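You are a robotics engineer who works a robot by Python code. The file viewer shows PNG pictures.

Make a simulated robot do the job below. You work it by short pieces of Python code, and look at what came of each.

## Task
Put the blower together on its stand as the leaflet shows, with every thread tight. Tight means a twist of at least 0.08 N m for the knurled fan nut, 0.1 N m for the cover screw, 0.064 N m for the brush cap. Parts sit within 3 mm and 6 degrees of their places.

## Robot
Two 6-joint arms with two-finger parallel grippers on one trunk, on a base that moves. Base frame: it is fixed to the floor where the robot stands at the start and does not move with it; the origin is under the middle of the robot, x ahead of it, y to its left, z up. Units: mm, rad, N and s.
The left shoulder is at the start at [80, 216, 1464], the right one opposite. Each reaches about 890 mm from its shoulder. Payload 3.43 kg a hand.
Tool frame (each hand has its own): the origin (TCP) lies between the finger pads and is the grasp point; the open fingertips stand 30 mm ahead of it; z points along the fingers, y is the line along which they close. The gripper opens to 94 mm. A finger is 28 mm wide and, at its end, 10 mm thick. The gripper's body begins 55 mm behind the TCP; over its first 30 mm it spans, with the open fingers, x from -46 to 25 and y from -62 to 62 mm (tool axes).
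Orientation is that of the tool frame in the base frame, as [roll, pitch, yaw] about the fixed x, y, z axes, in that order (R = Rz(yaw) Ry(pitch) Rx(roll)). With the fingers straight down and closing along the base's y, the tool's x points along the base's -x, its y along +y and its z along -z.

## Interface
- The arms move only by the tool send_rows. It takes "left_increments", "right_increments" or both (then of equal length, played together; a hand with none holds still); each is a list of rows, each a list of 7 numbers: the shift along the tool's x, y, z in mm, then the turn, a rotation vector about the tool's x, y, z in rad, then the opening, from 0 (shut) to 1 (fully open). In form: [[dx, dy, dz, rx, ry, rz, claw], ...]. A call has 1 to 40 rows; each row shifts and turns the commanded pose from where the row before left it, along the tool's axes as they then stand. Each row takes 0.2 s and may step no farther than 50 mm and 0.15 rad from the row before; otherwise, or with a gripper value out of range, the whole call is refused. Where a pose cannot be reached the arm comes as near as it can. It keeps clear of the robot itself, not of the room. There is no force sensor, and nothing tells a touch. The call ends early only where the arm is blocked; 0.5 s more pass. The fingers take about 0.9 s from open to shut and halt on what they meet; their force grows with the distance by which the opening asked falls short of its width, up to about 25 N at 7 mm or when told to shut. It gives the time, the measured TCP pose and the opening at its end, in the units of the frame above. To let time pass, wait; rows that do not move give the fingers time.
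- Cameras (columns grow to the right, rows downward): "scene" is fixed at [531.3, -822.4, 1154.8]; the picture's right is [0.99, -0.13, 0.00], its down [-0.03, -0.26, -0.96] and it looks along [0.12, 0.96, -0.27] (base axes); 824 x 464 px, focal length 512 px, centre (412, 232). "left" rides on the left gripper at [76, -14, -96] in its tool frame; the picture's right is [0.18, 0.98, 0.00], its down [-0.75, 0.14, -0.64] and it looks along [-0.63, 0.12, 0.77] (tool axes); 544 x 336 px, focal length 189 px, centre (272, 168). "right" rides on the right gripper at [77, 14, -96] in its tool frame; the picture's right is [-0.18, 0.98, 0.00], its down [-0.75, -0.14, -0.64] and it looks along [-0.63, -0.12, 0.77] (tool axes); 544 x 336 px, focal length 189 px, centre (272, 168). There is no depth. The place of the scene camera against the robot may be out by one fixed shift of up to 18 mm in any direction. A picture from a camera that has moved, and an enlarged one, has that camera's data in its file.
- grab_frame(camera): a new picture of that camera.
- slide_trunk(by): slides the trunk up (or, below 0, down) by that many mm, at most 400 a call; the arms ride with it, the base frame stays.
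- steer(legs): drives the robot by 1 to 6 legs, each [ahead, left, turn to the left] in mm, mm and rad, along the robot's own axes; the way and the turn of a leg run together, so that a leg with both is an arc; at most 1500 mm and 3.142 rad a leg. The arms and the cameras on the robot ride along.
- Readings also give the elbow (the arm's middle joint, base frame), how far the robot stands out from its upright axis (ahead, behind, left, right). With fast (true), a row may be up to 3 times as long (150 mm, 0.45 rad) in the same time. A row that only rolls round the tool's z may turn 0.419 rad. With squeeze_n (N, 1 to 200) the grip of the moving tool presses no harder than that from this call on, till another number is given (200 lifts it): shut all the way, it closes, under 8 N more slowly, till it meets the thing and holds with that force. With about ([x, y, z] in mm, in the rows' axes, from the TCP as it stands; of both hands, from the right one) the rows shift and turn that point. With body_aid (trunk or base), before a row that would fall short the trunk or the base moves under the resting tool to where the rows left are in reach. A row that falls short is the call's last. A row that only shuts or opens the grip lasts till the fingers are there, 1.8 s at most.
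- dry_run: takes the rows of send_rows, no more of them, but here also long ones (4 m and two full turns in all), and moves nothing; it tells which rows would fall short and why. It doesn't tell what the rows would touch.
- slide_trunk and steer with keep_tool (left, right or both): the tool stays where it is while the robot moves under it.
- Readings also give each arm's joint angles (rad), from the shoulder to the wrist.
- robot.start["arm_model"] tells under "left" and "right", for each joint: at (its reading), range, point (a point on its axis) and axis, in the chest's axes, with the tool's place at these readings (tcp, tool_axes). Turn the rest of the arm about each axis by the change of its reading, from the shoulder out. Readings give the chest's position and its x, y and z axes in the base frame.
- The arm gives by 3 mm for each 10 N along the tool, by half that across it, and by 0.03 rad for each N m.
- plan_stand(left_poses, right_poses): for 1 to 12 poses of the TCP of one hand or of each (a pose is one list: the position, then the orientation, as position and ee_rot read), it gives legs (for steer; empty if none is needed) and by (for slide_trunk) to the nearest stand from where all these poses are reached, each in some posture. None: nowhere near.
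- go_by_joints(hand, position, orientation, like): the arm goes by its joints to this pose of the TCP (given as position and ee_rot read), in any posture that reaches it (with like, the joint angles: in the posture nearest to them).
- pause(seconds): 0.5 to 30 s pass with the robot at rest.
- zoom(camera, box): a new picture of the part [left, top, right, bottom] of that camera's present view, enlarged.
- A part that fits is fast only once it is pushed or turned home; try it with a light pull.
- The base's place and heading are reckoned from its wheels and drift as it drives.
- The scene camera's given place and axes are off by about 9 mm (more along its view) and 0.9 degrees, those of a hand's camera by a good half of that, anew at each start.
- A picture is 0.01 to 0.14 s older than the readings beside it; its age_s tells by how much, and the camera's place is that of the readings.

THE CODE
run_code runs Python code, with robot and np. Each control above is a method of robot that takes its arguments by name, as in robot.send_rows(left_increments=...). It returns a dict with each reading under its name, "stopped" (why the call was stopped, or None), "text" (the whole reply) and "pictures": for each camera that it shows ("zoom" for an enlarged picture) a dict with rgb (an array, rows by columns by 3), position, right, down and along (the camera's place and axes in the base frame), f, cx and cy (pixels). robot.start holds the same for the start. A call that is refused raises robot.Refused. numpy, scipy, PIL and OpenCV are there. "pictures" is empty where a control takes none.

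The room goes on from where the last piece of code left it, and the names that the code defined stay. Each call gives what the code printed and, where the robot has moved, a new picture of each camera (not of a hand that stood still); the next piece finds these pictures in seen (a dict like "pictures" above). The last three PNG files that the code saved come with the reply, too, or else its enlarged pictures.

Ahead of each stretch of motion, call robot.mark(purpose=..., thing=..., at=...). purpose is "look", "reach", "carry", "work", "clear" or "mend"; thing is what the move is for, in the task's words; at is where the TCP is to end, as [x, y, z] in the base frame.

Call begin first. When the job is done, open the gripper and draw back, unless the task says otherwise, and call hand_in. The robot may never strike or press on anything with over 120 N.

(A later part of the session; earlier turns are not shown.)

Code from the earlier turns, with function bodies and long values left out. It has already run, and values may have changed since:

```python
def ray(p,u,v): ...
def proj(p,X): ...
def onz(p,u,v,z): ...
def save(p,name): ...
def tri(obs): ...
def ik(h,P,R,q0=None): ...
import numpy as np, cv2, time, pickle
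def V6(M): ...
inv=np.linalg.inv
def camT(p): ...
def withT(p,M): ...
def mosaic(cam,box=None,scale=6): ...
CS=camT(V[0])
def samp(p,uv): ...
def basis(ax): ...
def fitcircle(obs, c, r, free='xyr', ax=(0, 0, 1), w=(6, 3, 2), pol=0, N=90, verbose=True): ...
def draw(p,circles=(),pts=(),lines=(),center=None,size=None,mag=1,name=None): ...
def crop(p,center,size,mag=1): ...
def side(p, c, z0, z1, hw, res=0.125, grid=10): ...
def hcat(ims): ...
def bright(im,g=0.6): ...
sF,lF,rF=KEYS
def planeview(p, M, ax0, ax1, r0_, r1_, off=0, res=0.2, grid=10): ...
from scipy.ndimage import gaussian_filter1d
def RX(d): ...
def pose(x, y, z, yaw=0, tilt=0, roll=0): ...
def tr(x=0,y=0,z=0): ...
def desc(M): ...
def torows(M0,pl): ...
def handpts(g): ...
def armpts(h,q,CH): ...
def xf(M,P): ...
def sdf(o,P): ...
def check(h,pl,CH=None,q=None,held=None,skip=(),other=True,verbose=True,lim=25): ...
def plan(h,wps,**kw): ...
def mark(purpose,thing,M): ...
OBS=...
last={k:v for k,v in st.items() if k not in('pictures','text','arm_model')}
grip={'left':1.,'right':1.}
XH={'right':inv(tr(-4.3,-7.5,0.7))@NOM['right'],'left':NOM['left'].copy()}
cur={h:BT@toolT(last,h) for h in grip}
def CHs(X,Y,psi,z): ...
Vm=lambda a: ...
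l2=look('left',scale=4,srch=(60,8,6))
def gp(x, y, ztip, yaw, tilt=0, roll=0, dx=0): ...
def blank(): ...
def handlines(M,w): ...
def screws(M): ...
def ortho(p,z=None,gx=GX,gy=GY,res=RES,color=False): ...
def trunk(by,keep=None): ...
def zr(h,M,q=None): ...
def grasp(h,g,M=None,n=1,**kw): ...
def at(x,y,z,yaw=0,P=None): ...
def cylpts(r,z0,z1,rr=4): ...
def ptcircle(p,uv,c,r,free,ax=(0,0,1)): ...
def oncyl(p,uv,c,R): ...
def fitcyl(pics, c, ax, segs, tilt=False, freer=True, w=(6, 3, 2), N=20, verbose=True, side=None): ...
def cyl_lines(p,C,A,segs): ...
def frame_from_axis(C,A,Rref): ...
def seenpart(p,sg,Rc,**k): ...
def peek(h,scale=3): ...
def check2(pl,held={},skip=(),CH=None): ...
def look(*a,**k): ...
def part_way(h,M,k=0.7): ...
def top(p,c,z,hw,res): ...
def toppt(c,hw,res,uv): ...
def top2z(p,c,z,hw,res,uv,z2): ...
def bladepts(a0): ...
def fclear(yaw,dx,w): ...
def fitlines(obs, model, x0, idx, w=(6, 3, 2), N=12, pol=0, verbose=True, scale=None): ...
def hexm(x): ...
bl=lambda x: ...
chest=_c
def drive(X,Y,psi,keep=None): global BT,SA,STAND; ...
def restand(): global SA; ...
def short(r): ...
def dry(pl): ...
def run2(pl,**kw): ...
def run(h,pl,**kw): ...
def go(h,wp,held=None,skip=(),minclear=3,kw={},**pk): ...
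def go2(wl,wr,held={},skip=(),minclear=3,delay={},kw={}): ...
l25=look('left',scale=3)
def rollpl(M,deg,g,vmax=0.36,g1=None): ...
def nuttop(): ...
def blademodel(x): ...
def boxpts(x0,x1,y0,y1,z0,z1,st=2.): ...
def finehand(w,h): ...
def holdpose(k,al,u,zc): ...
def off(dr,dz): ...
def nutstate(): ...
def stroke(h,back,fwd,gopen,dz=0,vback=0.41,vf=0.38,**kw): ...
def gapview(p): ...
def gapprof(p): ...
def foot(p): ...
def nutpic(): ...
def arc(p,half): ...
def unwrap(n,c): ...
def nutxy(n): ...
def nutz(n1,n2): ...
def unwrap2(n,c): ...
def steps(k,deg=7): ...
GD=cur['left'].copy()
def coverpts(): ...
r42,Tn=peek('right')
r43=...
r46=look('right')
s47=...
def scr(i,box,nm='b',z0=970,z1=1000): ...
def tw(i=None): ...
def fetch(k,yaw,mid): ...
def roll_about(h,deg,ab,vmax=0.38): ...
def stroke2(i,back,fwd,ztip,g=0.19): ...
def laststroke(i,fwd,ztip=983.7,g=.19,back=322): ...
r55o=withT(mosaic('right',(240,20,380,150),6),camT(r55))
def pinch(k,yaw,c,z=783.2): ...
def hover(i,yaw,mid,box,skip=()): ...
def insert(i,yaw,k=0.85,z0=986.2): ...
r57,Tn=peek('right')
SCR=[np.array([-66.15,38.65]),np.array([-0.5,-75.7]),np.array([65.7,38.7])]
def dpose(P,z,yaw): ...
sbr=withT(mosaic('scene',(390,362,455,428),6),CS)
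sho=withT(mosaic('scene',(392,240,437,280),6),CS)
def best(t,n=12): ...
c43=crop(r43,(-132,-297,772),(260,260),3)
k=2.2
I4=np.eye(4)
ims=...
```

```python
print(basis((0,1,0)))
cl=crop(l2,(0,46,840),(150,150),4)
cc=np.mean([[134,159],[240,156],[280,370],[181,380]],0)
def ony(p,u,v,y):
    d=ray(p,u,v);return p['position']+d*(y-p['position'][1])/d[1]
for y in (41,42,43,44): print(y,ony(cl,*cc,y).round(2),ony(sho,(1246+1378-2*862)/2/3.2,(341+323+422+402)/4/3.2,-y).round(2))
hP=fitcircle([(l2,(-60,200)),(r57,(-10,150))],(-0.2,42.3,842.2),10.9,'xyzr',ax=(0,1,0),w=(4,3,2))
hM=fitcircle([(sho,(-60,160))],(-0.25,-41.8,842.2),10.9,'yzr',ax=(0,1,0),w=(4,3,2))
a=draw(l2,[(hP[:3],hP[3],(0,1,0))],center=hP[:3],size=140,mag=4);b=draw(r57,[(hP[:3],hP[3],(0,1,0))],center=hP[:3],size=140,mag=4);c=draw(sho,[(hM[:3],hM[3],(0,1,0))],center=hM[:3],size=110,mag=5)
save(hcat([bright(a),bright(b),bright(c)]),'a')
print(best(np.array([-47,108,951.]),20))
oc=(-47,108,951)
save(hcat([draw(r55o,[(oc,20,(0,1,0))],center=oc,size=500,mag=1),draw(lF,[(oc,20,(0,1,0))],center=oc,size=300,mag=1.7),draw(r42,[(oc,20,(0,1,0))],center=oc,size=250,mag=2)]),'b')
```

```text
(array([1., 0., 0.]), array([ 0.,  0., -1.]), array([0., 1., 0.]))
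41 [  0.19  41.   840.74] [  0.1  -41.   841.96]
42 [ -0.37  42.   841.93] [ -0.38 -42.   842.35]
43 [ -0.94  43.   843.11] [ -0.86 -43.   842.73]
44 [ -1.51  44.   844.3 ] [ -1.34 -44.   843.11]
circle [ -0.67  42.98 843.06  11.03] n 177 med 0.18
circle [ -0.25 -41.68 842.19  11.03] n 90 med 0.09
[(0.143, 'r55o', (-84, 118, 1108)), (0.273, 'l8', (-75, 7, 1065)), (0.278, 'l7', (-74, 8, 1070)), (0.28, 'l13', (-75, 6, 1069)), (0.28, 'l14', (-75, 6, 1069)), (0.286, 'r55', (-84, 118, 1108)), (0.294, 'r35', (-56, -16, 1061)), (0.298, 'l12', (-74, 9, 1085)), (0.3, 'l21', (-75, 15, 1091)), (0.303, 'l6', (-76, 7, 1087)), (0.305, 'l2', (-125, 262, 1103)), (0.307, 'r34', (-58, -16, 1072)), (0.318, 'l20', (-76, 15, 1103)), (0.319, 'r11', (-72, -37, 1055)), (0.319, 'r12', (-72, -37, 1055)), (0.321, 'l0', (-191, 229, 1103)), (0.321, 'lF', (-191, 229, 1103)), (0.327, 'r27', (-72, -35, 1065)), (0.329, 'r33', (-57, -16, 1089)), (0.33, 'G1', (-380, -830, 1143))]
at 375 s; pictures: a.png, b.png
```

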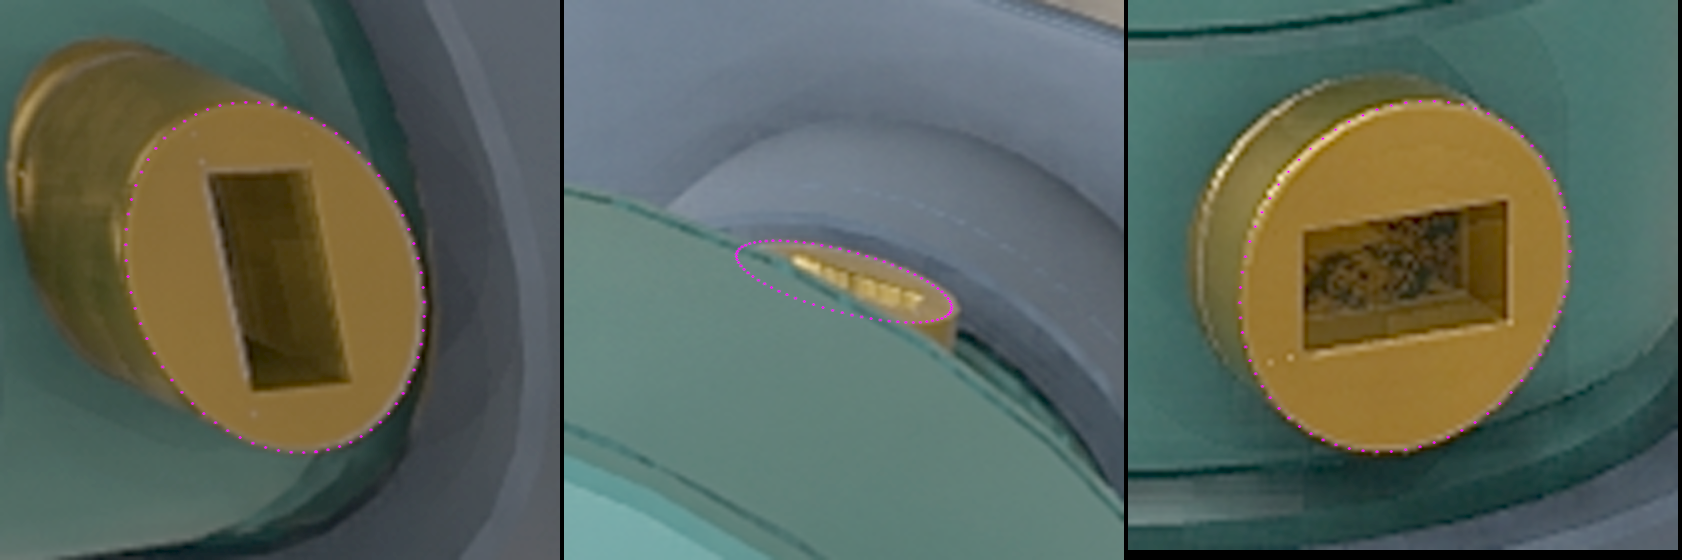

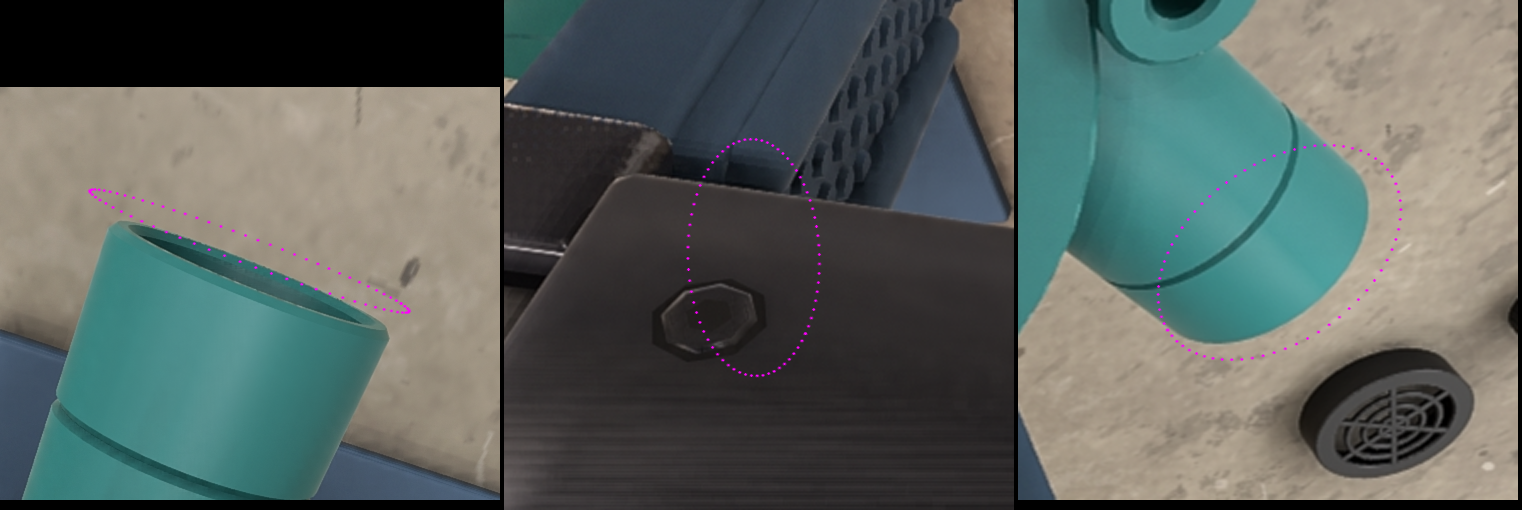

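```python
HO={-1:np.array([-0.3,-41.8,842.25]),1:np.array([-0.4,42.3,842.3])}
OBS['holders']=('b',(-11.5,-42,831),(11,42.5,853.5))
def sols(h,M,CH,seeds=None):
    L=inv(CH)@M;out=[]
    for a in (-0.8,0.5):
      for q5,q6 in ((0,-1.2),(1.5,-1.2),(-1.5,-1.2),(1.5,1.2),(-1.5,1.2)):
        for q7 in (-1.6,1.6):
            q,e=ik(h,L[:3,3],L[:3,:3],np.array([a,.3,0,1.3,q5,q6,q7]))
            if e<.5 and not any(np.abs(q-s).max()<.05 for s in out): out.append(q)
      if out: break
    return out
def fq(q): return '['+' '.join('%.2f'%a for a in q[[0,1,3,4,5,6]])+']'
def armclear(h,q,CH,skip=()):
    P=armpts(h,q,CH);d=[(round(float(sdf(o,P).min())),k) for k,o in OBS.items() if k not in skip];return min(d)
def bpose(x,y,z,s,tilt):
    # hand pointing along s*Y and down, camera on the upper side, fingertip centre at x,y,z
    return gp(x,y,z,90*s,tilt,180)
print(desc(bpose(0,0,0,1,45)),bpose(0,0,0,1,45)[:3,0])
for Yb in (-50,20,90,160):
  for zt in (1300,1420):
    CH=CHs(-447,Yb,0,zt);print('--- base',Yb,zt)
    for nm,h,M in (('pickB','right',bpose(-131,-358,772,1,45)),('ins-','right',bpose(0,-50,842,1,45)),('ins+','right',bpose(0,50,842,-1,45)),('capR','right',gp(-78,171,764,50)),('fitR','right',bpose(0,-45,842,1,90)),('fitL','left',bpose(0,45,842,-1,90))):
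        print(nm,[(fq(q),armclear(h,q,CH)) for q in sols(h,M,CH) if q[5]<0])
```

```text
p=[ -0.   -21.21  21.21] zaxis=[ 0.     0.707 -0.707] yaw=-90.00 [0.    0.707 0.707]
--- base -50 1300
pickB []
ins- [('[-0.13 0.06 1.84 0.79 -1.71 1.90]', (97, 'lug2'))]
ins+ []
capR [('[-0.99 0.49 1.20 0.00 -1.69 0.11]', (13, 'outlet'))]
fitR [('[0.04 0.07 1.30 1.56 -1.61 1.37]', (38, 'block'))]
fitL [('[0.30 0.13 1.23 1.51 -1.87 1.35]', (46, 'table'))]
--- base -50 1420
pickB [('[0.83 0.05 1.25 0.53 -1.89 0.75]', (142, 'table'))]
ins- [('[-0.13 0.05 1.47 0.78 -1.44 1.63]', (97, 'lug2'))]
ins+ []
capR [('[-0.99 0.62 0.59 0.00 -1.21 0.11]', (23, 'outlet'))]
fitR []
fitL []
--- base 20 1300
pickB []
ins- [('[0.06 0.05 1.85 0.82 -1.84 1.77]', (96, 'lug2'))]
ins+ []
capR [('[-0.90 0.32 1.47 0.00 -1.78 0.03]', (14, 'outlet'))]
fitR [('[0.23 0.10 1.26 1.52 -1.79 1.36]', (38, 'block'))]
fitL [('[0.12 0.08 1.29 1.55 -1.69 1.37]', (46, 'table'))]
--- base 20 1420
pickB [('[0.95 0.22 1.02 0.45 -1.89 0.62]', (142, 'table'))]
ins- [('[0.06 0.04 1.48 0.78 -1.58 1.50]', (97, 'lug2'))]
ins+ []
capR [('[-0.90 0.36 1.03 0.00 -1.39 0.03]', (21, 'outlet'))]
fitR []
fitL []
--- base 90 1300
pickB []
ins- [('[0.24 0.08 1.82 0.84 -1.97 1.64]', (81, 'noz5'))]
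ins+ []
capR [('[-0.80 0.17 1.67 0.00 -1.84 -0.07]', (17, 'outlet'))]
fitR [('[0.40 0.17 1.18 1.48 -1.96 1.33]', (38, 'block'))]
fitL [('[-0.07 0.08 1.29 1.58 -1.50 1.37]', (46, 'table'))]
--- base 90 1420
pickB [('[1.04 0.46 0.65 0.38 -1.80 0.49]', (142, 'table'))]
ins- [('[0.24 0.07 1.45 0.77 -1.70 1.36]', (92, 'lug2'))]
ins+ [('[-0.75 0.48 0.86 -0.58 -1.88 -0.85]', (31, 'outlet'))]
capR [('[-0.80 0.18 1.28 0.00 -1.46 -0.07]', (23, 'outlet'))]
fitR []
fitL []
--- base 160 1300
pickB []
ins- []
ins+ []
capR [('[-0.66 0.05 1.83 0.00 -1.87 -0.21]', (21, 'outlet'))]
fitR []
fitL [('[-0.25 0.11 1.25 1.62 -1.32 1.36]', (46, 'table'))]
--- base 160 1420
pickB []
ins- [('[0.41 0.14 1.37 0.73 -1.81 1.22]', (84, 'lug2'))]
ins+ [('[-0.64 0.31 1.12 -0.64 -1.90 -1.00]', (29, 'outlet'))]
capR [('[-0.66 0.05 1.45 0.00 -1.50 -0.21]', (26, 'outlet'))]
fitR []
fitL []
at 375 s; pictures: none, as the robot has not moved
```

```python
RG=np.array(robot.start['arm_model']['left']['range'])
def marg(q): return float(np.min(np.minimum(q-RG[:,0],RG[:,1]-q)[[0,1,3,4,5,6]]))
def one(h,M,CH,q0):
    L=inv(CH)@M;q,e=ik(h,L[:3,3],L[:3,:3],np.array(q0,float));return q,(marg(q) if e<.5 else -1)
JOBS=[('pickB','right',bpose(-131,-358,772,1,45),[.9,.2,0,1,.45,-1.8,.6]),('ins-','right',bpose(0,-50,842,1,45),[.2,.1,0,1.4,.8,-1.7,1.4]),('ins+','right',bpose(0,50,842,-1,45),[-.7,.4,0,.9,-.6,-1.8,-.9]),
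('fitR','right',bpose(0,-45,842,1,90),[.3,.1,0,1.2,1.5,-1.8,1.4]),('fitL','left',bpose(0,45,842,-1,90),[0,.1,0,1.2,1.5,-1.5,1.4]),('GD','left',GD,[0,.4,0,.8,0,-1.2,0])]
for X,Y,ps in ((-447,60,0),(-447,100,0),(-500,60,0),(-500,100,0),(-540,60,0),(-540,100,0),(-500,140,0)):
    s='%d %d %d: '%(X,Y,ps)
    for nm,h,M,q0 in JOBS:
        m=[(round(one(h,M,CHs(X,Y,ps,z),q0)[1],2),z) for z in range(1260,1508,40)];b=max(m)
        ok=[z for mm,z in m if mm>0.06]
        s+='%s %.2f %s | '%(nm,b[0],(min(ok),max(ok)) if ok else None)
    print(s)
    CH=CHs(X,Y,ps,1507);s='   driver '
    for i,ys in ((0,(-74.5,-104.5)),(1,(-25.4,-55,-115.4,-140)),(2,(-83.3,-113))):
        for y in ys:
            q,m=one('left',dpose(SCR[i],986,y),CH,[0,0,0,1.7,1.57,-1.5,-1.5]);s+='%d/%d q6=%.2f m=%.2f | '%(i,y,q[5],m)
    print(s)
```

```text
-447 60 0: pickB 0.36 (1420, 1460) | ins- 0.56 (1300, 1500) | ins+ 0.16 (1420, 1420) | fitR 0.16 (1260, 1380) | fitL 0.43 (1260, 1380) | GD 0.83 (1260, 1500) | 
   driver 0/-74 q6=-1.22 m=0.58 | 0/-104 q6=-1.77 m=0.24 | 1/-25 q6=0.57 m=0.72 | 1/-55 q6=-0.36 m=0.69 | 1/-115 q6=-1.70 m=0.30 | 1/-140 q6=-2.01 m=0.00 | 2/-83 q6=-1.42 m=0.59 | 2/-113 q6=-1.91 m=0.09 | 
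-447 100 0: pickB 0.24 (1420, 1420) | ins- 0.49 (1340, 1500) | ins+ 0.28 (1420, 1460) | fitR 0.10 (1380, 1380) | fitL 0.53 (1260, 1380) | GD 0.83 (1260, 1500) | 
   driver 0/-74 q6=-1.06 m=0.59 | 0/-104 q6=-1.66 m=0.35 | 1/-25 q6=0.63 m=0.80 | 1/-55 q6=-0.27 m=0.76 | 1/-115 q6=-1.63 m=0.38 | 1/-140 q6=-1.95 m=-1.00 | 2/-83 q6=-1.32 m=0.68 | 2/-113 q6=-1.84 m=0.17 | 
-500 60 0: pickB 0.27 (1380, 1420) | ins- 0.62 (1300, 1500) | ins+ 0.18 (1380, 1380) | fitR 0.18 (1260, 1340) | fitL 0.43 (1260, 1380) | GD 0.76 (1260, 1460) | 
   driver 0/-74 q6=-1.23 m=0.70 | 0/-104 q6=-1.77 m=0.23 | 1/-25 q6=0.44 m=0.81 | 1/-55 q6=-0.45 m=0.81 | 1/-115 q6=-1.73 m=0.27 | 1/-140 q6=-1.98 m=-1.00 | 2/-83 q6=-1.42 m=0.58 | 2/-113 q6=-1.91 m=0.10 | 
-500 100 0: pickB 0.15 (1380, 1380) | ins- 0.58 (1300, 1500) | ins+ 0.28 (1380, 1420) | fitR 0.11 (1260, 1340) | fitL 0.52 (1260, 1380) | GD 0.76 (1260, 1460) | 
   driver 0/-74 q6=-1.10 m=0.72 | 0/-104 q6=-1.68 m=0.33 | 1/-25 q6=0.50 m=0.91 | 1/-55 q6=-0.36 m=0.88 | 1/-115 q6=-1.67 m=0.34 | 1/-140 q6=-1.90 m=-1.00 | 2/-83 q6=-1.34 m=0.67 | 2/-113 q6=-1.84 m=0.17 | 
-540 60 0: pickB 0.18 (1380, 1380) | ins- 0.56 (1260, 1500) | ins+ 0.19 (1340, 1340) | fitR 0.19 (1260, 1300) | fitL 0.43 (1260, 1340) | GD 0.68 (1260, 1380) | 
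   driver 0/-74 q6=-1.24 m=0.77 | 0/-104 q6=-1.78 m=0.23 | 1/-25 q6=0.35 m=0.89 | 1/-55 q6=-0.50 m=0.92 | 1/-115 q6=-1.75 m=0.26 | 1/-140 q6=-1.93 m=-1.00 | 2/-83 q6=-1.43 m=0.58 | 2/-113 q6=-1.83 m=-1.00 | 
-540 100 0: pickB 0.08 (1340, 1340) | ins- 0.52 (1300, 1500) | ins+ 0.27 (1340, 1380) | fitR 0.12 (1260, 1300) | fitL 0.51 (1260, 1340) | GD 0.68 (1260, 1380) | 
   driver 0/-74 q6=-1.12 m=0.83 | 0/-104 q6=-1.69 m=0.32 | 1/-25 q6=0.42 m=0.99 | 1/-55 q6=-0.41 m=0.99 | 1/-115 q6=-1.67 m=-1.00 | 1/-140 q6=-1.85 m=-1.00 | 2/-83 q6=-1.35 m=0.66 | 2/-113 q6=-1.77 m=-1.00 | 
-500 140 0: pickB 0.07 (1340, 1340) | ins- 0.54 (1340, 1500) | ins+ 0.31 (1380, 1460) | fitR 0.08 (1340, 1340) | fitL 0.61 (1260, 1340) | GD 0.74 (1260, 1460) | 
   driver 0/-74 q6=-0.97 m=0.74 | 0/-104 q6=-1.59 m=0.42 | 1/-25 q6=0.56 m=0.87 | 1/-55 q6=-0.27 m=0.96 | 1/-115 q6=-1.60 m=0.41 | 1/-140 q6=-1.81 m=-1.00 | 2/-83 q6=-1.25 m=0.75 | 2/-113 q6=-1.76 m=-1.00 |
at 375 s; pictures: none, as the robot has not moved
```

```python
DP=np.array([[x,0,17.5,3.2] for x in np.arange(62,160,8)]+[[x,0,17.5,17] for x in (-28,-10,10,30,45)])
RV=gp(75,-185,985,90,75,180)
M0=cur['right']
wr=[(M0@tr(0,0,-22),.22,.7),(gp(85,-70,1012,100,28,180),.22),(RV,.22)]
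Lm=pose(30,215,1110,-35,48)
wl=[(Lm,0),(dpose((-35,30),1030,-52),0),(dpose(SCR[1]+[-3,8],1012,-29),0),(dpose(SCR[1],999,-25.4),0,.5)]
pl={'left':plan('left',wl),'right':plan('right',wr)}
pl['left']=[(cur['left'],0)]*2+pl['left']
print(check2(pl,{'left':DP},['lug3']))
for h in pl:
    ok,b,qs=check(h,pl[h],held=DP if h=='left' else None,other=False,verbose=False);print(h,b);print(qs[:,[0,1,3,4,5,6]].round(2))
print(dry(pl))
pc=withT(r57,RV@XH['right'])
for i in range(3): print(proj(pc,np.r_[SCR[i],987])/3,proj(pc,np.r_[SCR[i],1005])/3)
```

```text
left rows 22 unreach [] q_end [-0.27 -0.52  0.    2.16  1.29 -0.2  -1.28] maxdq 0.4 
  near {('held', 'lug2'): (13.0, 21), ('held', 'cover'): (23.9, 21)}
right rows 22 unreach [] q_end [ 0.11  0.32  0.    0.95  1.29 -1.59  1.25] maxdq 0.15 
  near {('hand', 'rim'): (13.2, 0), ('hand', 'cover'): (8.6, 0)}
arms apart 87.0 0
(True, 8.6)
left {('held', 'lug2'): (13.0, 21), ('held', 'cover'): (23.9, 21)}
[[ 0.47  0.44  1.3   0.03 -1.67 -0.39]
 [ 0.47  0.44  1.3   0.03 -1.67 -0.39]
 [ 0.47  0.43  1.32  0.04 -1.67 -0.41]
 [ 0.48  0.38  1.43  0.1  -1.68 -0.47]
 [ 0.51  0.31  1.56  0.18 -1.68 -0.56]
 [ 0.54  0.25  1.66  0.28 -1.68 -0.65]
 [ 0.57  0.2   1.75  0.38 -1.67 -0.74]
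 [ 0.6   0.16  1.82  0.49 -1.67 -0.83]
 [ 0.64  0.12  1.87  0.6  -1.67 -0.92]
 [ 0.67  0.09  1.91  0.71 -1.68 -1.01]
 [ 0.7   0.05  1.95  0.84 -1.68 -1.08]
 [ 0.71 -0.01  2.    0.97 -1.67 -1.11]
 [ 0.72 -0.07  2.04  1.1  -1.65 -1.14]
 [ 0.71 -0.14  2.07  1.23 -1.63 -1.18]
 [ 0.69 -0.2   2.09  1.35 -1.6  -1.22]
 [ 0.66 -0.26  2.11  1.47 -1.57 -1.28]
 [ 0.58 -0.33  2.13  1.54 -1.46 -1.33]
 [ 0.41 -0.43  2.18  1.51 -1.18 -1.38]
 [ 0.14 -0.5   2.2   1.46 -0.78 -1.4 ]
 [-0.13 -0.52  2.19  1.37 -0.4  -1.35]
 [-0.25 -0.52  2.16  1.3  -0.22 -1.29]
 [-0.27 -0.52  2.16  1.29 -0.2  -1.28]]
right {('hand', 'rim'): (13.2, 0), ('hand', 'lug3'): (2.4, 0), ('hand', 'cover'): (8.6, 0)}
[[-0.74  0.75  0.79  0.   -1.54  1.85]
 [-0.72  0.72  0.89  0.02 -1.6   1.85]
 [-0.66  0.64  1.05  0.11 -1.64  1.85]
 [-0.58  0.57  1.17  0.22 -1.66  1.85]
 [-0.49  0.5   1.26  0.33 -1.66  1.85]
 [-0.4   0.45  1.31  0.44 -1.65  1.84]
 [-0.32  0.4   1.35  0.56 -1.62  1.8 ]
 [-0.24  0.35  1.35  0.69 -1.58  1.74]
 [-0.16  0.32  1.32  0.82 -1.55  1.65]
 [-0.08  0.29  1.27  0.95 -1.54  1.56]
 [-0.01  0.29  1.18  1.08 -1.54  1.46]
 [ 0.06  0.3   1.07  1.2  -1.56  1.35]
 [ 0.11  0.32  0.97  1.28 -1.58  1.27]
 [ 0.11  0.32  0.95  1.29 -1.59  1.25]]
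DRY: left hand would fall short: row 17, 18, 19, 20, 21 (row 17: the arm would meet the robot's body; short by 28.0 mm and 0.087 rad; no clear posture reaches the last pose from here; it does with the base 100.0 mm ahead and 0.0 to the left; it does with the tool turned by [0.0, 0.0, -0.262] rad about the base axes; with body_aid the robot looks for a place from which the rows are in reach)
False
[169.666  50.685] [162.045  37.618]
[196.843  83.689] [188.417  68.269]
[252.833  30.636] [249.41   15.688]
at 375 s; pictures: scene
```

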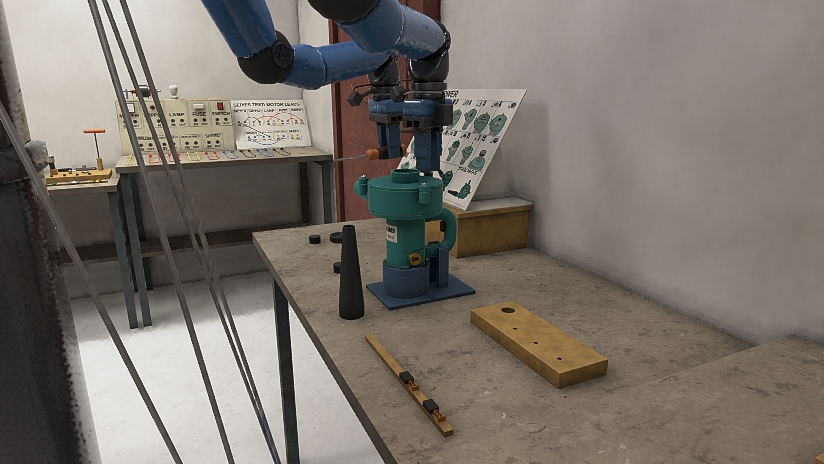

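```python
S2=(-440,90,0.);CH2=CHs(*S2,chest()[2,3])
def emu(h,Ms,CHn,q0=None):
    # dry-run as if the chest stood at CHn
    D=chest()@inv(CHn);pl=[(D@M,grip[h]) for M in Ms]
    t=robot.dry_run(**{h+'_increments':torows(cur[h],pl)})['text'];return t[:330]
Lstart=cur['left']
for i,(a,b) in ((0,(-74.5,-112)),(2,(-83.3,-118)),(1,(-115.4,-138)),(1,(-60,-100))):
    Ms=[pose(90,300,1030,-10,10),pose(30,215,1110,-55,48),dpose(SCR[i],1020,-75),dpose(SCR[i],986,a),dpose(SCR[i],986,b)]
    print(i,a,b,emu('left',Ms,CH2),[fq(one('left',M,CH2,[0,0,0,1.7,1.57,-1.5,-1.5])[0]) for M in Ms[-2:]])
def visible(M,P,h='right'):
    C=M@XH[h];p=withT(r57,C);uv=proj(p,P)/3
    if (P-C[:3,3])@p['along']<20 or not(15<uv[0]<529 and 12<uv[1]<325): return False
    Q=xf(inv(M),C[:3,3]+np.outer(np.linspace(0.02,1,120),P-C[:3,3]))
    a=(abs(Q[:,0])<32)&(abs(Q[:,1])<54)&(Q[:,2]<-50);b=(abs(Q[:,0])<18)&(abs(Q[:,1])<30)&(Q[:,2]<34)
    return not(a.any() or b.any())
res=[]
for x in range(40,201,20):
  for y in range(-280,-139,20):
    for z in (990,1020):
      for yaw in range(0,91,15):
        M=pose(x,y,z,yaw);c=(M@XH['right'])[:3,3]
        if all(visible(M,np.r_[SCR[i],zz]) for i in range(3) for zz in (985,1008)):
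            sc=0
            for i in range(3):
                P=np.r_[SCR[i],987];a=P-c;b=P-CS[:3,3];ang=np.arccos(a@b/np.linalg.norm(a)/np.linalg.norm(b));sc=max(sc,np.linalg.norm(a)/np.sin(ang))
            res.append((round(sc),x,y,z,yaw))
res.sort();print(res[:8]);print([r for r in res if r[4]<=30][:6]);print([r for r in res if r[4]<=45][:6])
```

```text
0 -74.5 -112 left hand would fall short: row 1, 2, 3, 4, 5 (row 1: the arm would meet the other arm; short by 73.0 mm and 0.087 rad; the last pose is in reach with the trunk moved by -250.0 mm; with body_aid the robot looks for a place from which the rows are in reach) ['[-0.21 -0.32 1.99 1.54 -1.09 -1.47]', '[-0.15 0.07 1.61 1.61 -1.80 -1.46]']
2 -83.3 -118 left hand would fall short: row 1, 2, 3, 4, 5 (row 1: the arm would meet the other arm; short by 73.0 mm and 0.087 rad; the last pose is in reach with the trunk moved by -300.0 mm; with body_aid the robot looks for a place from which the rows are in reach) ['[-0.11 0.13 1.54 1.56 -1.34 -1.48]', '[-0.13 0.56 0.88 1.54 -1.93 -1.70]']
1 -115.4 -138 left hand would fall short: row 1, 2, 3, 4, 5 (row 1: the arm would meet the other arm; short by 73.0 mm and 0.087 rad; the last pose is in reach with the trunk moved by -400.0 mm; with body_aid the robot looks for a place from which the rows are in reach) ['[-0.37 0.39 1.17 1.58 -1.64 -1.58]', '[-0.41 0.80 0.45 1.44 -1.98 -1.92]']
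1 -60 -100 left hand would fall short: row 1, 2, 3, 4, 5 (row 1: the arm would meet the other arm; short by 73.0 mm and 0.087 rad; another posture of the arm reaches the last pose; with body_aid the robot looks for a place from which the rows are in reach) ['[-0.65 -0.13 1.82 1.32 -0.41 -1.29]', '[-0.38 0.21 1.44 1.57 -1.36 -1.50]']
[]
[]
[]
at 375 s; pictures: scene
```

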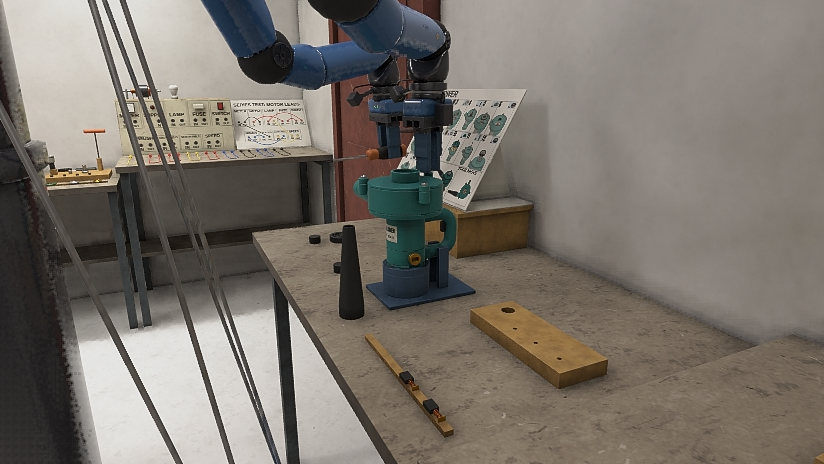

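```python
LW=[]
for i,(a,b) in ((0,(-74.5,-112)),(2,(-83.3,-118)),(1,(-115.4,-138))):
    for y in (a,b):
        M=dpose(SCR[i],986,y);q,_=one('left',M,CH2,[0,0,0,1.7,1.57,-1.5,-1.5]);LW+=[xf(M,handpts(0)),xf(M,DP),armpts('left',q,CH2)]
LW=np.vstack(LW)
RAYS=np.vstack([np.c_[CS[:3,3]+np.outer(np.linspace(.3,1,80),np.r_[SCR[i],z]-CS[:3,3]),np.zeros(80)] for i in range(3) for z in (985,1015)])
def dmin(a,b): return (np.linalg.norm(a[:,None,:3]-b[None,:,:3],axis=2)-a[:,None,3]-b[None,:,3]).min()
res=[];PB=bpose(-131,-358,772,1,45)
for x in range(20,181,40):
  for y in range(-300,-139,40):
    for z in (1000,1040,1080):
      for hd in (90,110,130):
       for t in (25,40,55):
        for ro in (180,150,120,90):
         M=pose(x,y,z,hd,t,ro);c=(M@XH['right'])[:3,3]
         if all(visible(M,np.r_[SCR[i],zz]) for i in (0,1,2) for zz in (985,1008)):
            sc=0
            for i in range(3):
                P=np.r_[SCR[i],987];a=P-c;b=P-CS[:3,3];ang=np.arccos(a@b/np.linalg.norm(a)/np.linalg.norm(b));sc=max(sc,np.linalg.norm(a)/np.sin(ang))
            rot=np.degrees(np.linalg.norm(V6(inv(cur['right'])@M)[3:])+np.linalg.norm(V6(inv(PB)@M)[3:]))
            res.append((round(sc+rot*.7),round(sc),round(rot),x,y,z,hd,t,ro))
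res.sort();print(len(res));n=0
for r_ in res[:150]:
    M=pose(*r_[3:]);q,m=one('right',M,CH2,[0,.3,0,1.2,.8,-1.6,1.4]);q1,m1=one('right',M,chest(),[0,.3,0,1.2,.8,-1.6,1.4])
    if m<.08 or m1<.08: continue
    P=np.vstack([xf(M,handpts(.22)),armpts('right',q,CH2)]);a,b=dmin(P,LW),dmin(P,RAYS)
    if a>25 and b>8:
        print(r_,fq(q),round(a),round(b));n+=1
        if n>7: break
```

```text
292
(422, 385, 53, 140, -140, 1080, 90, 40, 180) [0.28 0.49 1.30 0.72 -1.92 1.49] 86 87
(428, 378, 71, 100, -140, 1040, 90, 55, 180) [0.38 0.40 1.18 0.93 -1.89 1.36] 85 50
(439, 390, 71, 140, -140, 1040, 90, 55, 180) [0.35 0.54 0.97 0.92 -1.82 1.31] 91 67
(441, 404, 53, 180, -140, 1080, 90, 40, 180) [0.26 0.62 1.08 0.70 -1.84 1.45] 81 111
(457, 407, 71, 180, -140, 1040, 90, 55, 180) [0.33 0.72 0.64 0.90 -1.71 1.21] 102 107
(461, 412, 71, 140, -140, 1080, 90, 55, 180) [0.35 0.52 1.12 0.95 -1.90 1.43] 80 77
(477, 428, 71, 180, -140, 1080, 90, 55, 180) [0.33 0.67 0.86 0.93 -1.81 1.35] 101 108
(496, 447, 71, 180, -180, 1040, 90, 55, 180) [0.39 0.84 0.41 0.87 -1.69 1.08] 134 134
at 375 s; pictures: none, as the robot has not moved
```

```python
RV=pose(130,-135,1040,90,55,180)
def emu2(Ls,Rs,CHn):
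    D=chest()@inv(CHn);n=max(len(Ls),len(Rs));kw={}
    for h,Ms in (('left',Ls),('right',Rs)):
        pl=[(cur[h] if M is None else D@M,grip[h]) for M in Ms+[Ms[-1]]*(n-len(Ms))];kw[h+'_increments']=torows(cur[h],pl)
    return robot.dry_run(**kw)['text'][:420]
for i,(a,b) in ((0,(-74.5,-112)),(2,(-83.3,-118)),(1,(-115.4,-138)),(1,(-60,-100))):
    Ms=[None,pose(90,300,1030,-10,10),pose(30,215,1110,-55,48),dpose(SCR[i],1020,-75),dpose(SCR[i],986,a),dpose(SCR[i],986,b)]
    print(i,a,b,emu2(Ms,[RV],CH2))
```

```text
0 -74.5 -112 every row is in reach
2 -83.3 -118 every row is in reach
1 -115.4 -138 every row is in reach
1 -60 -100 every row is in reach
at 375 s; pictures: scene
```

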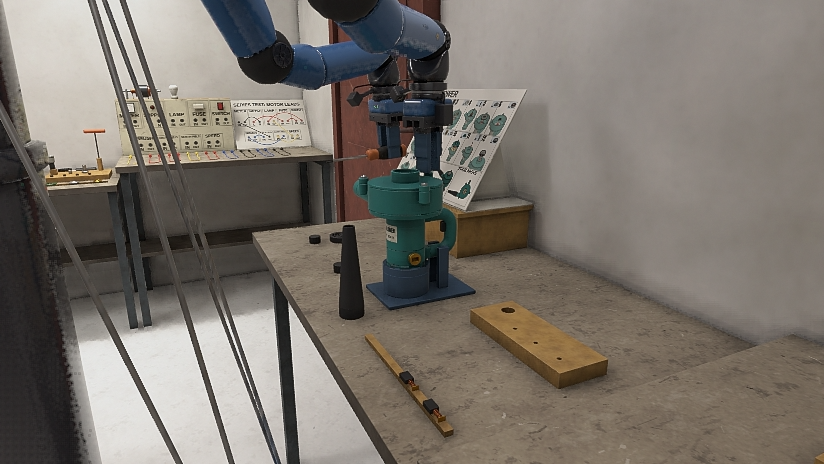

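```python
M0=cur['right'];mark('clear','cover screw',RV)
r=go('right',[(M0@tr(0,0,-22),.22,.7),(pose(100,-55,1045,102,24,180),.22),(RV,.22)],skip=['lug3'])
if r:
    mark('reach','cover screw',dpose(SCR[0],999,-74.5))
    drive(*S2,keep='both')
    r58=look('right',srch=(40,10,6));l41=look('left',srch=(40,10,6))
    restand();print(last['chest position'],last['trunk travel left (down, up)'])
    save(r58['rgb'],'b')
```

```text
right rows 11 unreach [] q_end [-0.12  0.42  0.    1.16  0.96 -1.47  1.65] maxdq 0.13 
  near {('hand', 'rim'): (13.6, 0), ('hand', 'cover'): (8.9, 0)}
t 377.7 right read p=[ 129.87 -134.13 1041.85] zaxis=[-0.     0.816 -0.578] yaw=-89.96 w 21.0
['time_s: 383.2', 'robot x, y, heading: [185.8, 47.6, 0.313]']
stand [-442.    89.7    0.1]
loc n 1356 med 0.039 sd [0.01 0.01 0.01]
right seen p=[ 129.56 -135.88 1041.46] zaxis=[ 0.002  0.817 -0.577] yaw=-90.10 diff(tool) [ 0.69 -0.44 -1.56] [-0.002 -0.004  0.001]
loc n 952 med 0.036 sd [0.01 0.02 0.01]
left seen p=[  95.73  299.25 1010.59] zaxis=[ 0.075  0.004 -0.997] yaw=4.56 diff(tool) [ 0.3  -1.34 -0.73] [0.004 0.002 0.002]
stand [-439.    89.4    0.2] scale 1.00215
[188.4, 46.6, 1507.0] [-839.0, 1.0]
at 383 s; pictures: scene, right, a.png, b.png
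```

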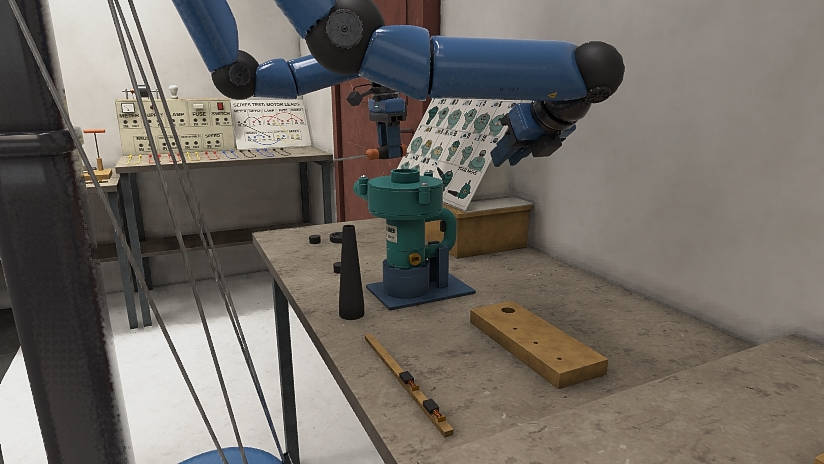

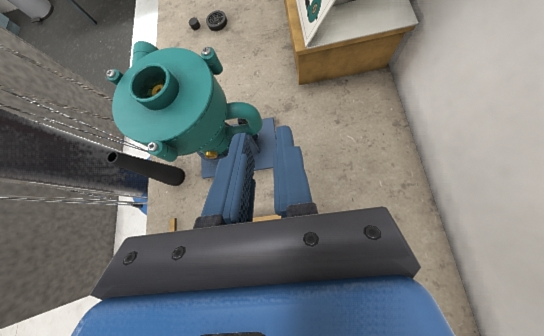

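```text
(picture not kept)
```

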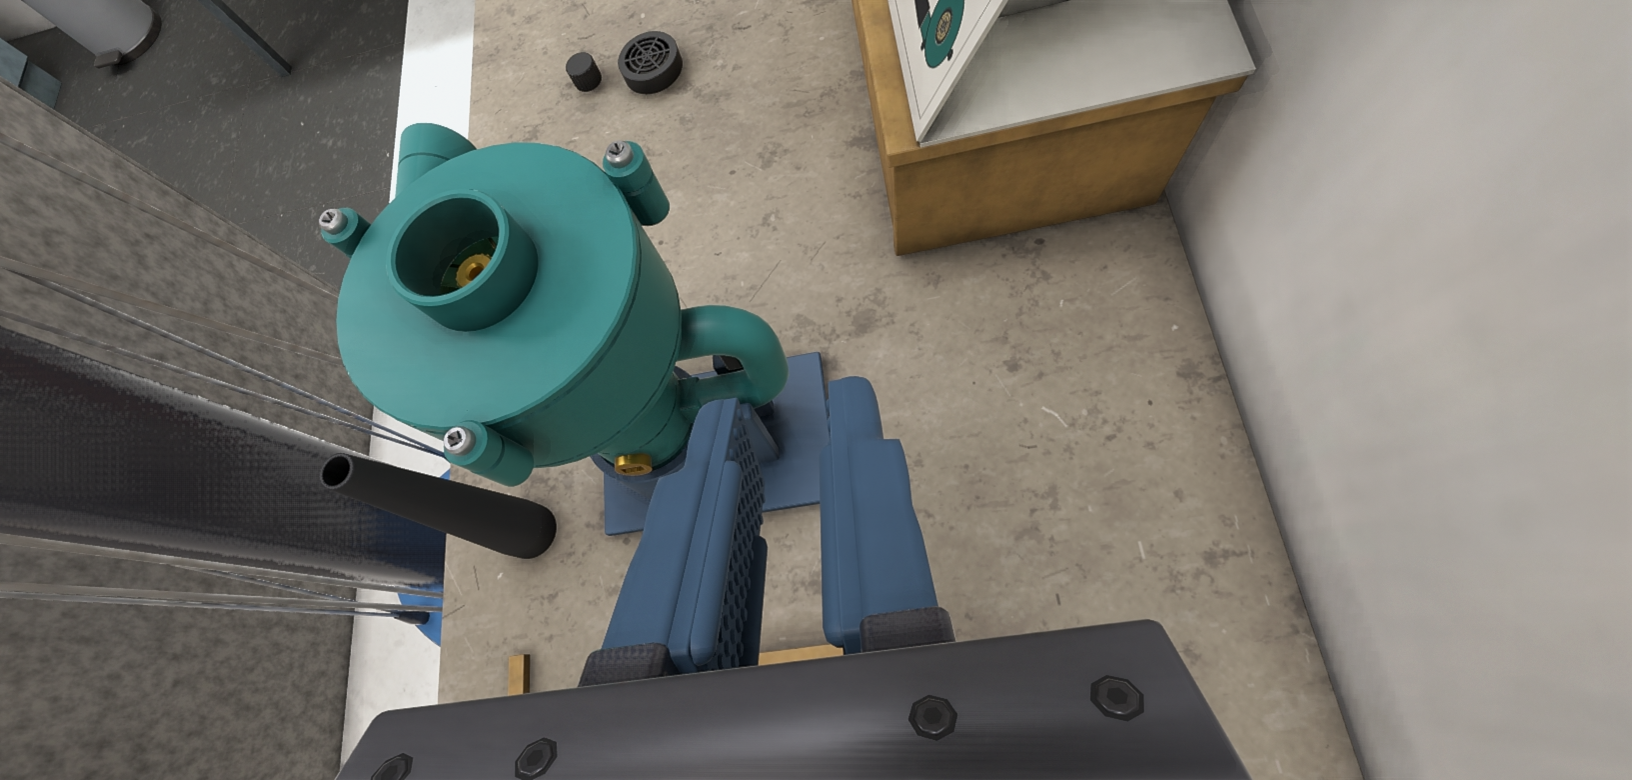

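```python
CR=camT(r58)
def zbox(C,P,hw,cam):
    f,cx,cy=(189,272,168) if cam!='scene' else (512,412,232)
    ref=r58 if cam!='scene' else s47
    p=withT(ref,C);uv=(proj(p,np.array(P,float))-[p['cx'],p['cy']])/p['f']*f+[cx,cy]
    W_,H_=(544,336) if cam!='scene' else (824,464)
    l=min(max(uv[0]-hw,0),W_-2*hw);t=min(max(uv[1]-hw,0),H_-2*hw)
    return (int(l),int(t),int(l+2*hw),int(t+2*hw))
def two(P,hw=24):
    return withT(mosaic('right',zbox(CR,P,hw,'right'),6),CR),withT(mosaic('scene',zbox(CS,P,hw,'scene'),6),CS)
REF=[two(np.r_[SCR[i],992]) for i in range(3)]
ims=[]
for i in range(3):
    a,b=REF[i];x=fitcircle([(a,(0,360))],(*SCR[i],987.2),4.3,'xy',w=(3,2))
    ims.append(np.vstack([bright(top(a,SCR[i],987.2,8,0.04),.7),side(b,SCR[i],980,996,8,res=0.04,grid=2)]))
save(hcat(ims),'c')
wl=[(pose(30,215,1110,-48,48),0),(dpose(SCR[0]+[0,25],1022,-73),0),(dpose(SCR[0],1008,-74.5),0),(dpose(SCR[0],998,-74.5),0,.5)]
r=go('left',wl,held=DP)
if r:
    a,b=two(np.r_[SCR[0],1000],28)
    save(hcat([cv2.resize(bright(a['rgb'],.7),None,fx=2.4,fy=2.4,interpolation=cv2.INTER_CUBIC),cv2.resize(bright(b['rgb'],.7),None,fx=2.4,fy=2.4,interpolation=cv2.INTER_CUBIC)]),'b')
```

```text
circle [-66.23  38.8  987.2    4.3 ] n 87 med 0.22
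circle [ -0.22 -75.43 987.2    4.3 ] n 89 med 0.32
circle [ 65.69  38.83 987.2    4.3 ] n 79 med 0.11
left rows 19 unreach [] q_end [-0.21 -0.33  0.    2.03  1.52 -1.09 -1.43] maxdq 0.13 
  near {('held', 'lug1'): (12.0, 18), ('held', 'cover'): (23.0, 18)}
t 387.4 left read p=[ -71.73   56.31 1159.3 ] zaxis=[ 0.272 -0.962  0.013] yaw=-74.20 w 32.5
at 387 s; pictures: scene, left, c.png, b.png
```

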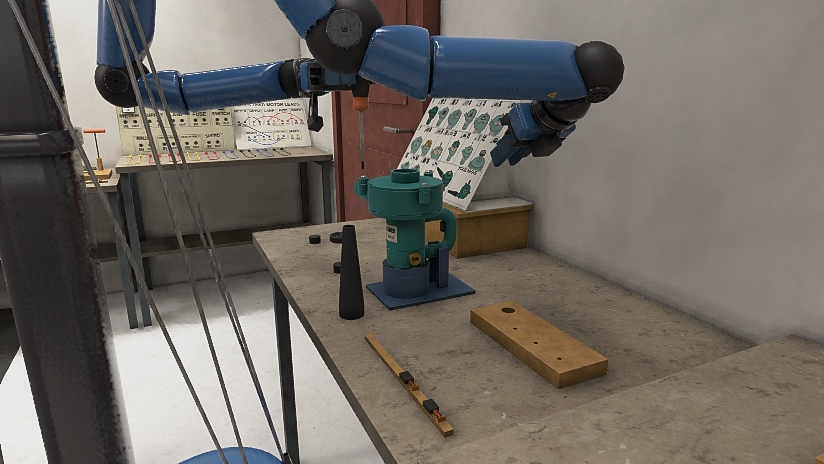

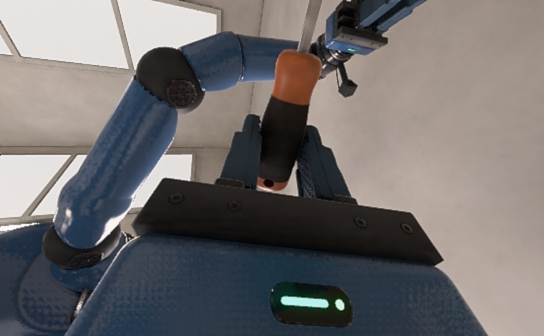

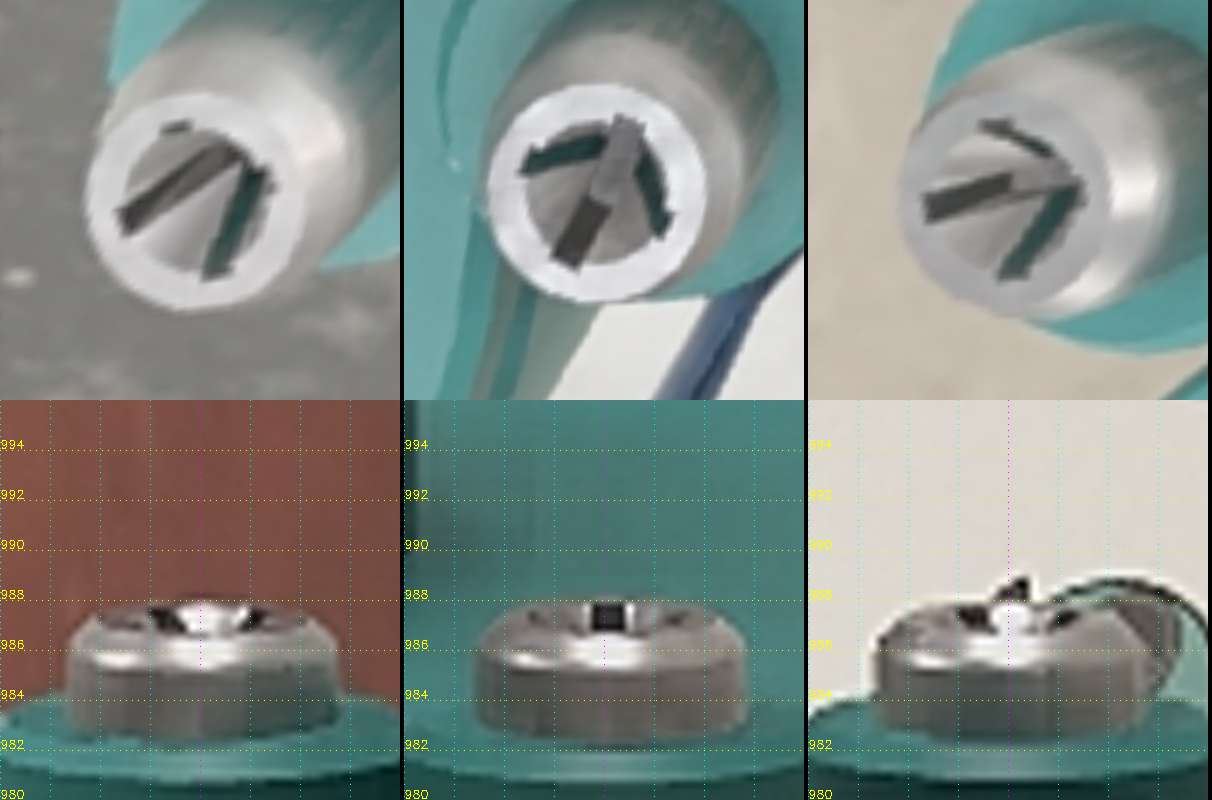

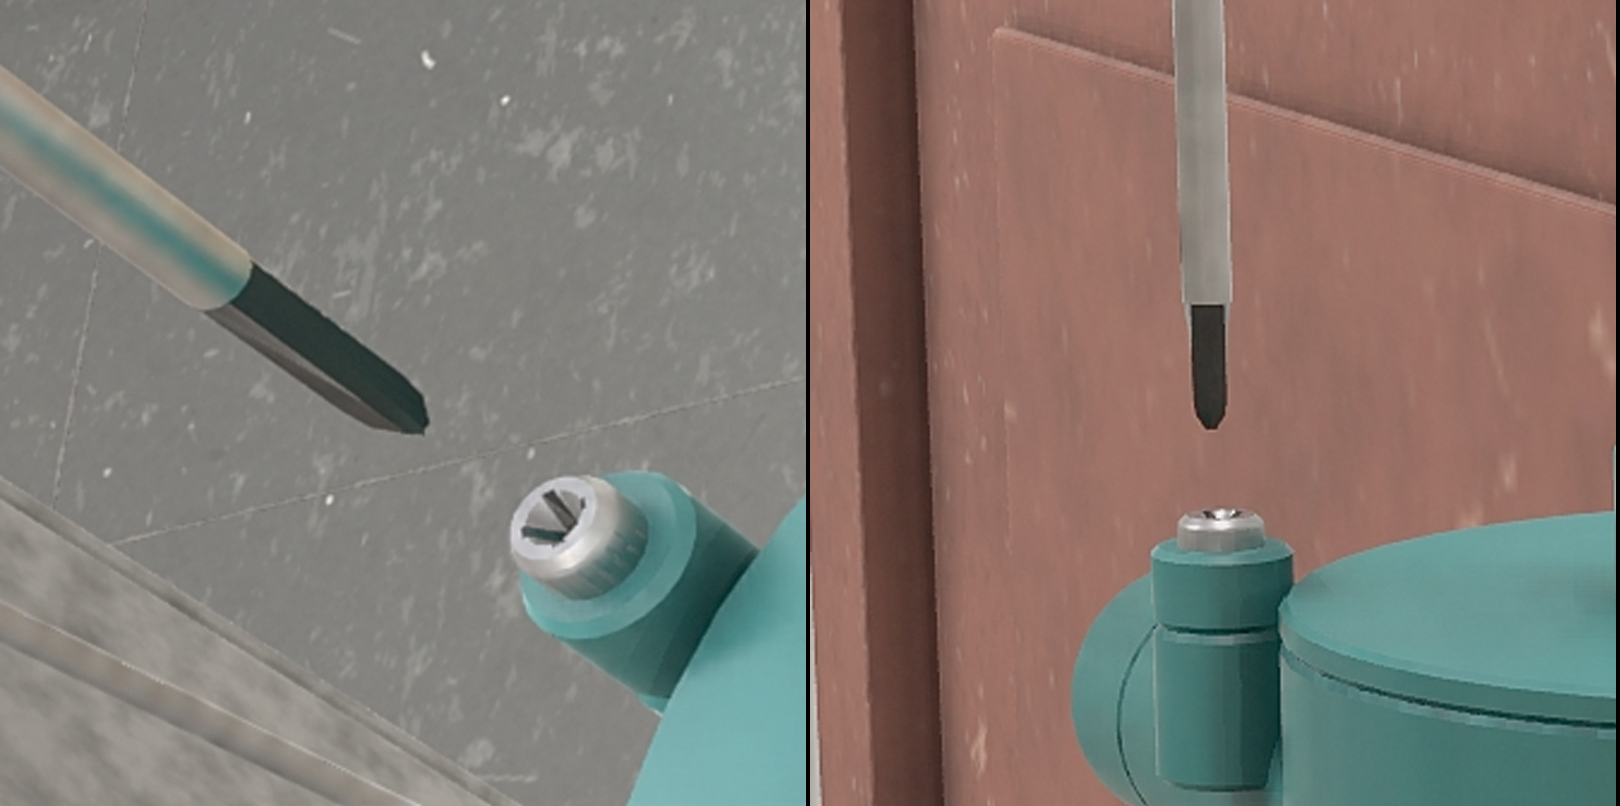

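```python
SCR=[np.array([-66.15,38.75]),np.array([-0.2,-75.5]),np.array([65.7,38.8])]
tp,e=tri([(a,(427/2.4,424/2.4)),(b,(401/2.4,430/2.4))]);print(tp,e)
def shaft(tp,show=True,nm='b'):
    tp=np.array(tp,float)
    A_=withT(mosaic('right',(0,0,260,175),6),CR) if False else None
    a=withT(mosaic('right',zbox(CR,tp+[0,0,22],44,'right'),6),CR);b=withT(mosaic('scene',zbox(CS,tp+[0,0,25],32,'scene'),6),CS)
    C,A,rr=fitcyl([a,b],tp,(0,0,1),[(19,60,3.0)],tilt=True,freer=False,w=(7,4,2),N=40)
    # height: lower end of the bright shaft in the scene picture
    ts=np.arange(9,24,.1);I=samp(b,proj(b,C+np.outer(ts,A)+[-.35*3,-.93*3,0])).mean(-1);g=np.gradient(gaussian_filter1d(I,2));t=ts[np.argmax(g)]
    T=C+A*(t-16.1);print('tip',T.round(2),'axis',A.round(4),'t',t.round(1))
    if show: save(hcat([bright(draw(a,lines=cyl_lines(a,T,A,[(16,60,3)]),pts=[T],mag=1.4),.7),bright(draw(b,lines=cyl_lines(b,T,A,[(16,60,3)]),pts=[T],mag=1.9),.7)]),nm)
    return T,A
T_,A_=shaft(tp)
```

```text
[-66.884  38.864 997.857] [0.097 0.097]
cyl [-66.92  38.2  997.86] [-0.004  0.005  1.   ] [3.] n 144 med 0.2
tip [-66.92  38.2  998.06] axis [-0.004  0.005  1.   ] t 16.3
at 387 s; pictures: b.png
```

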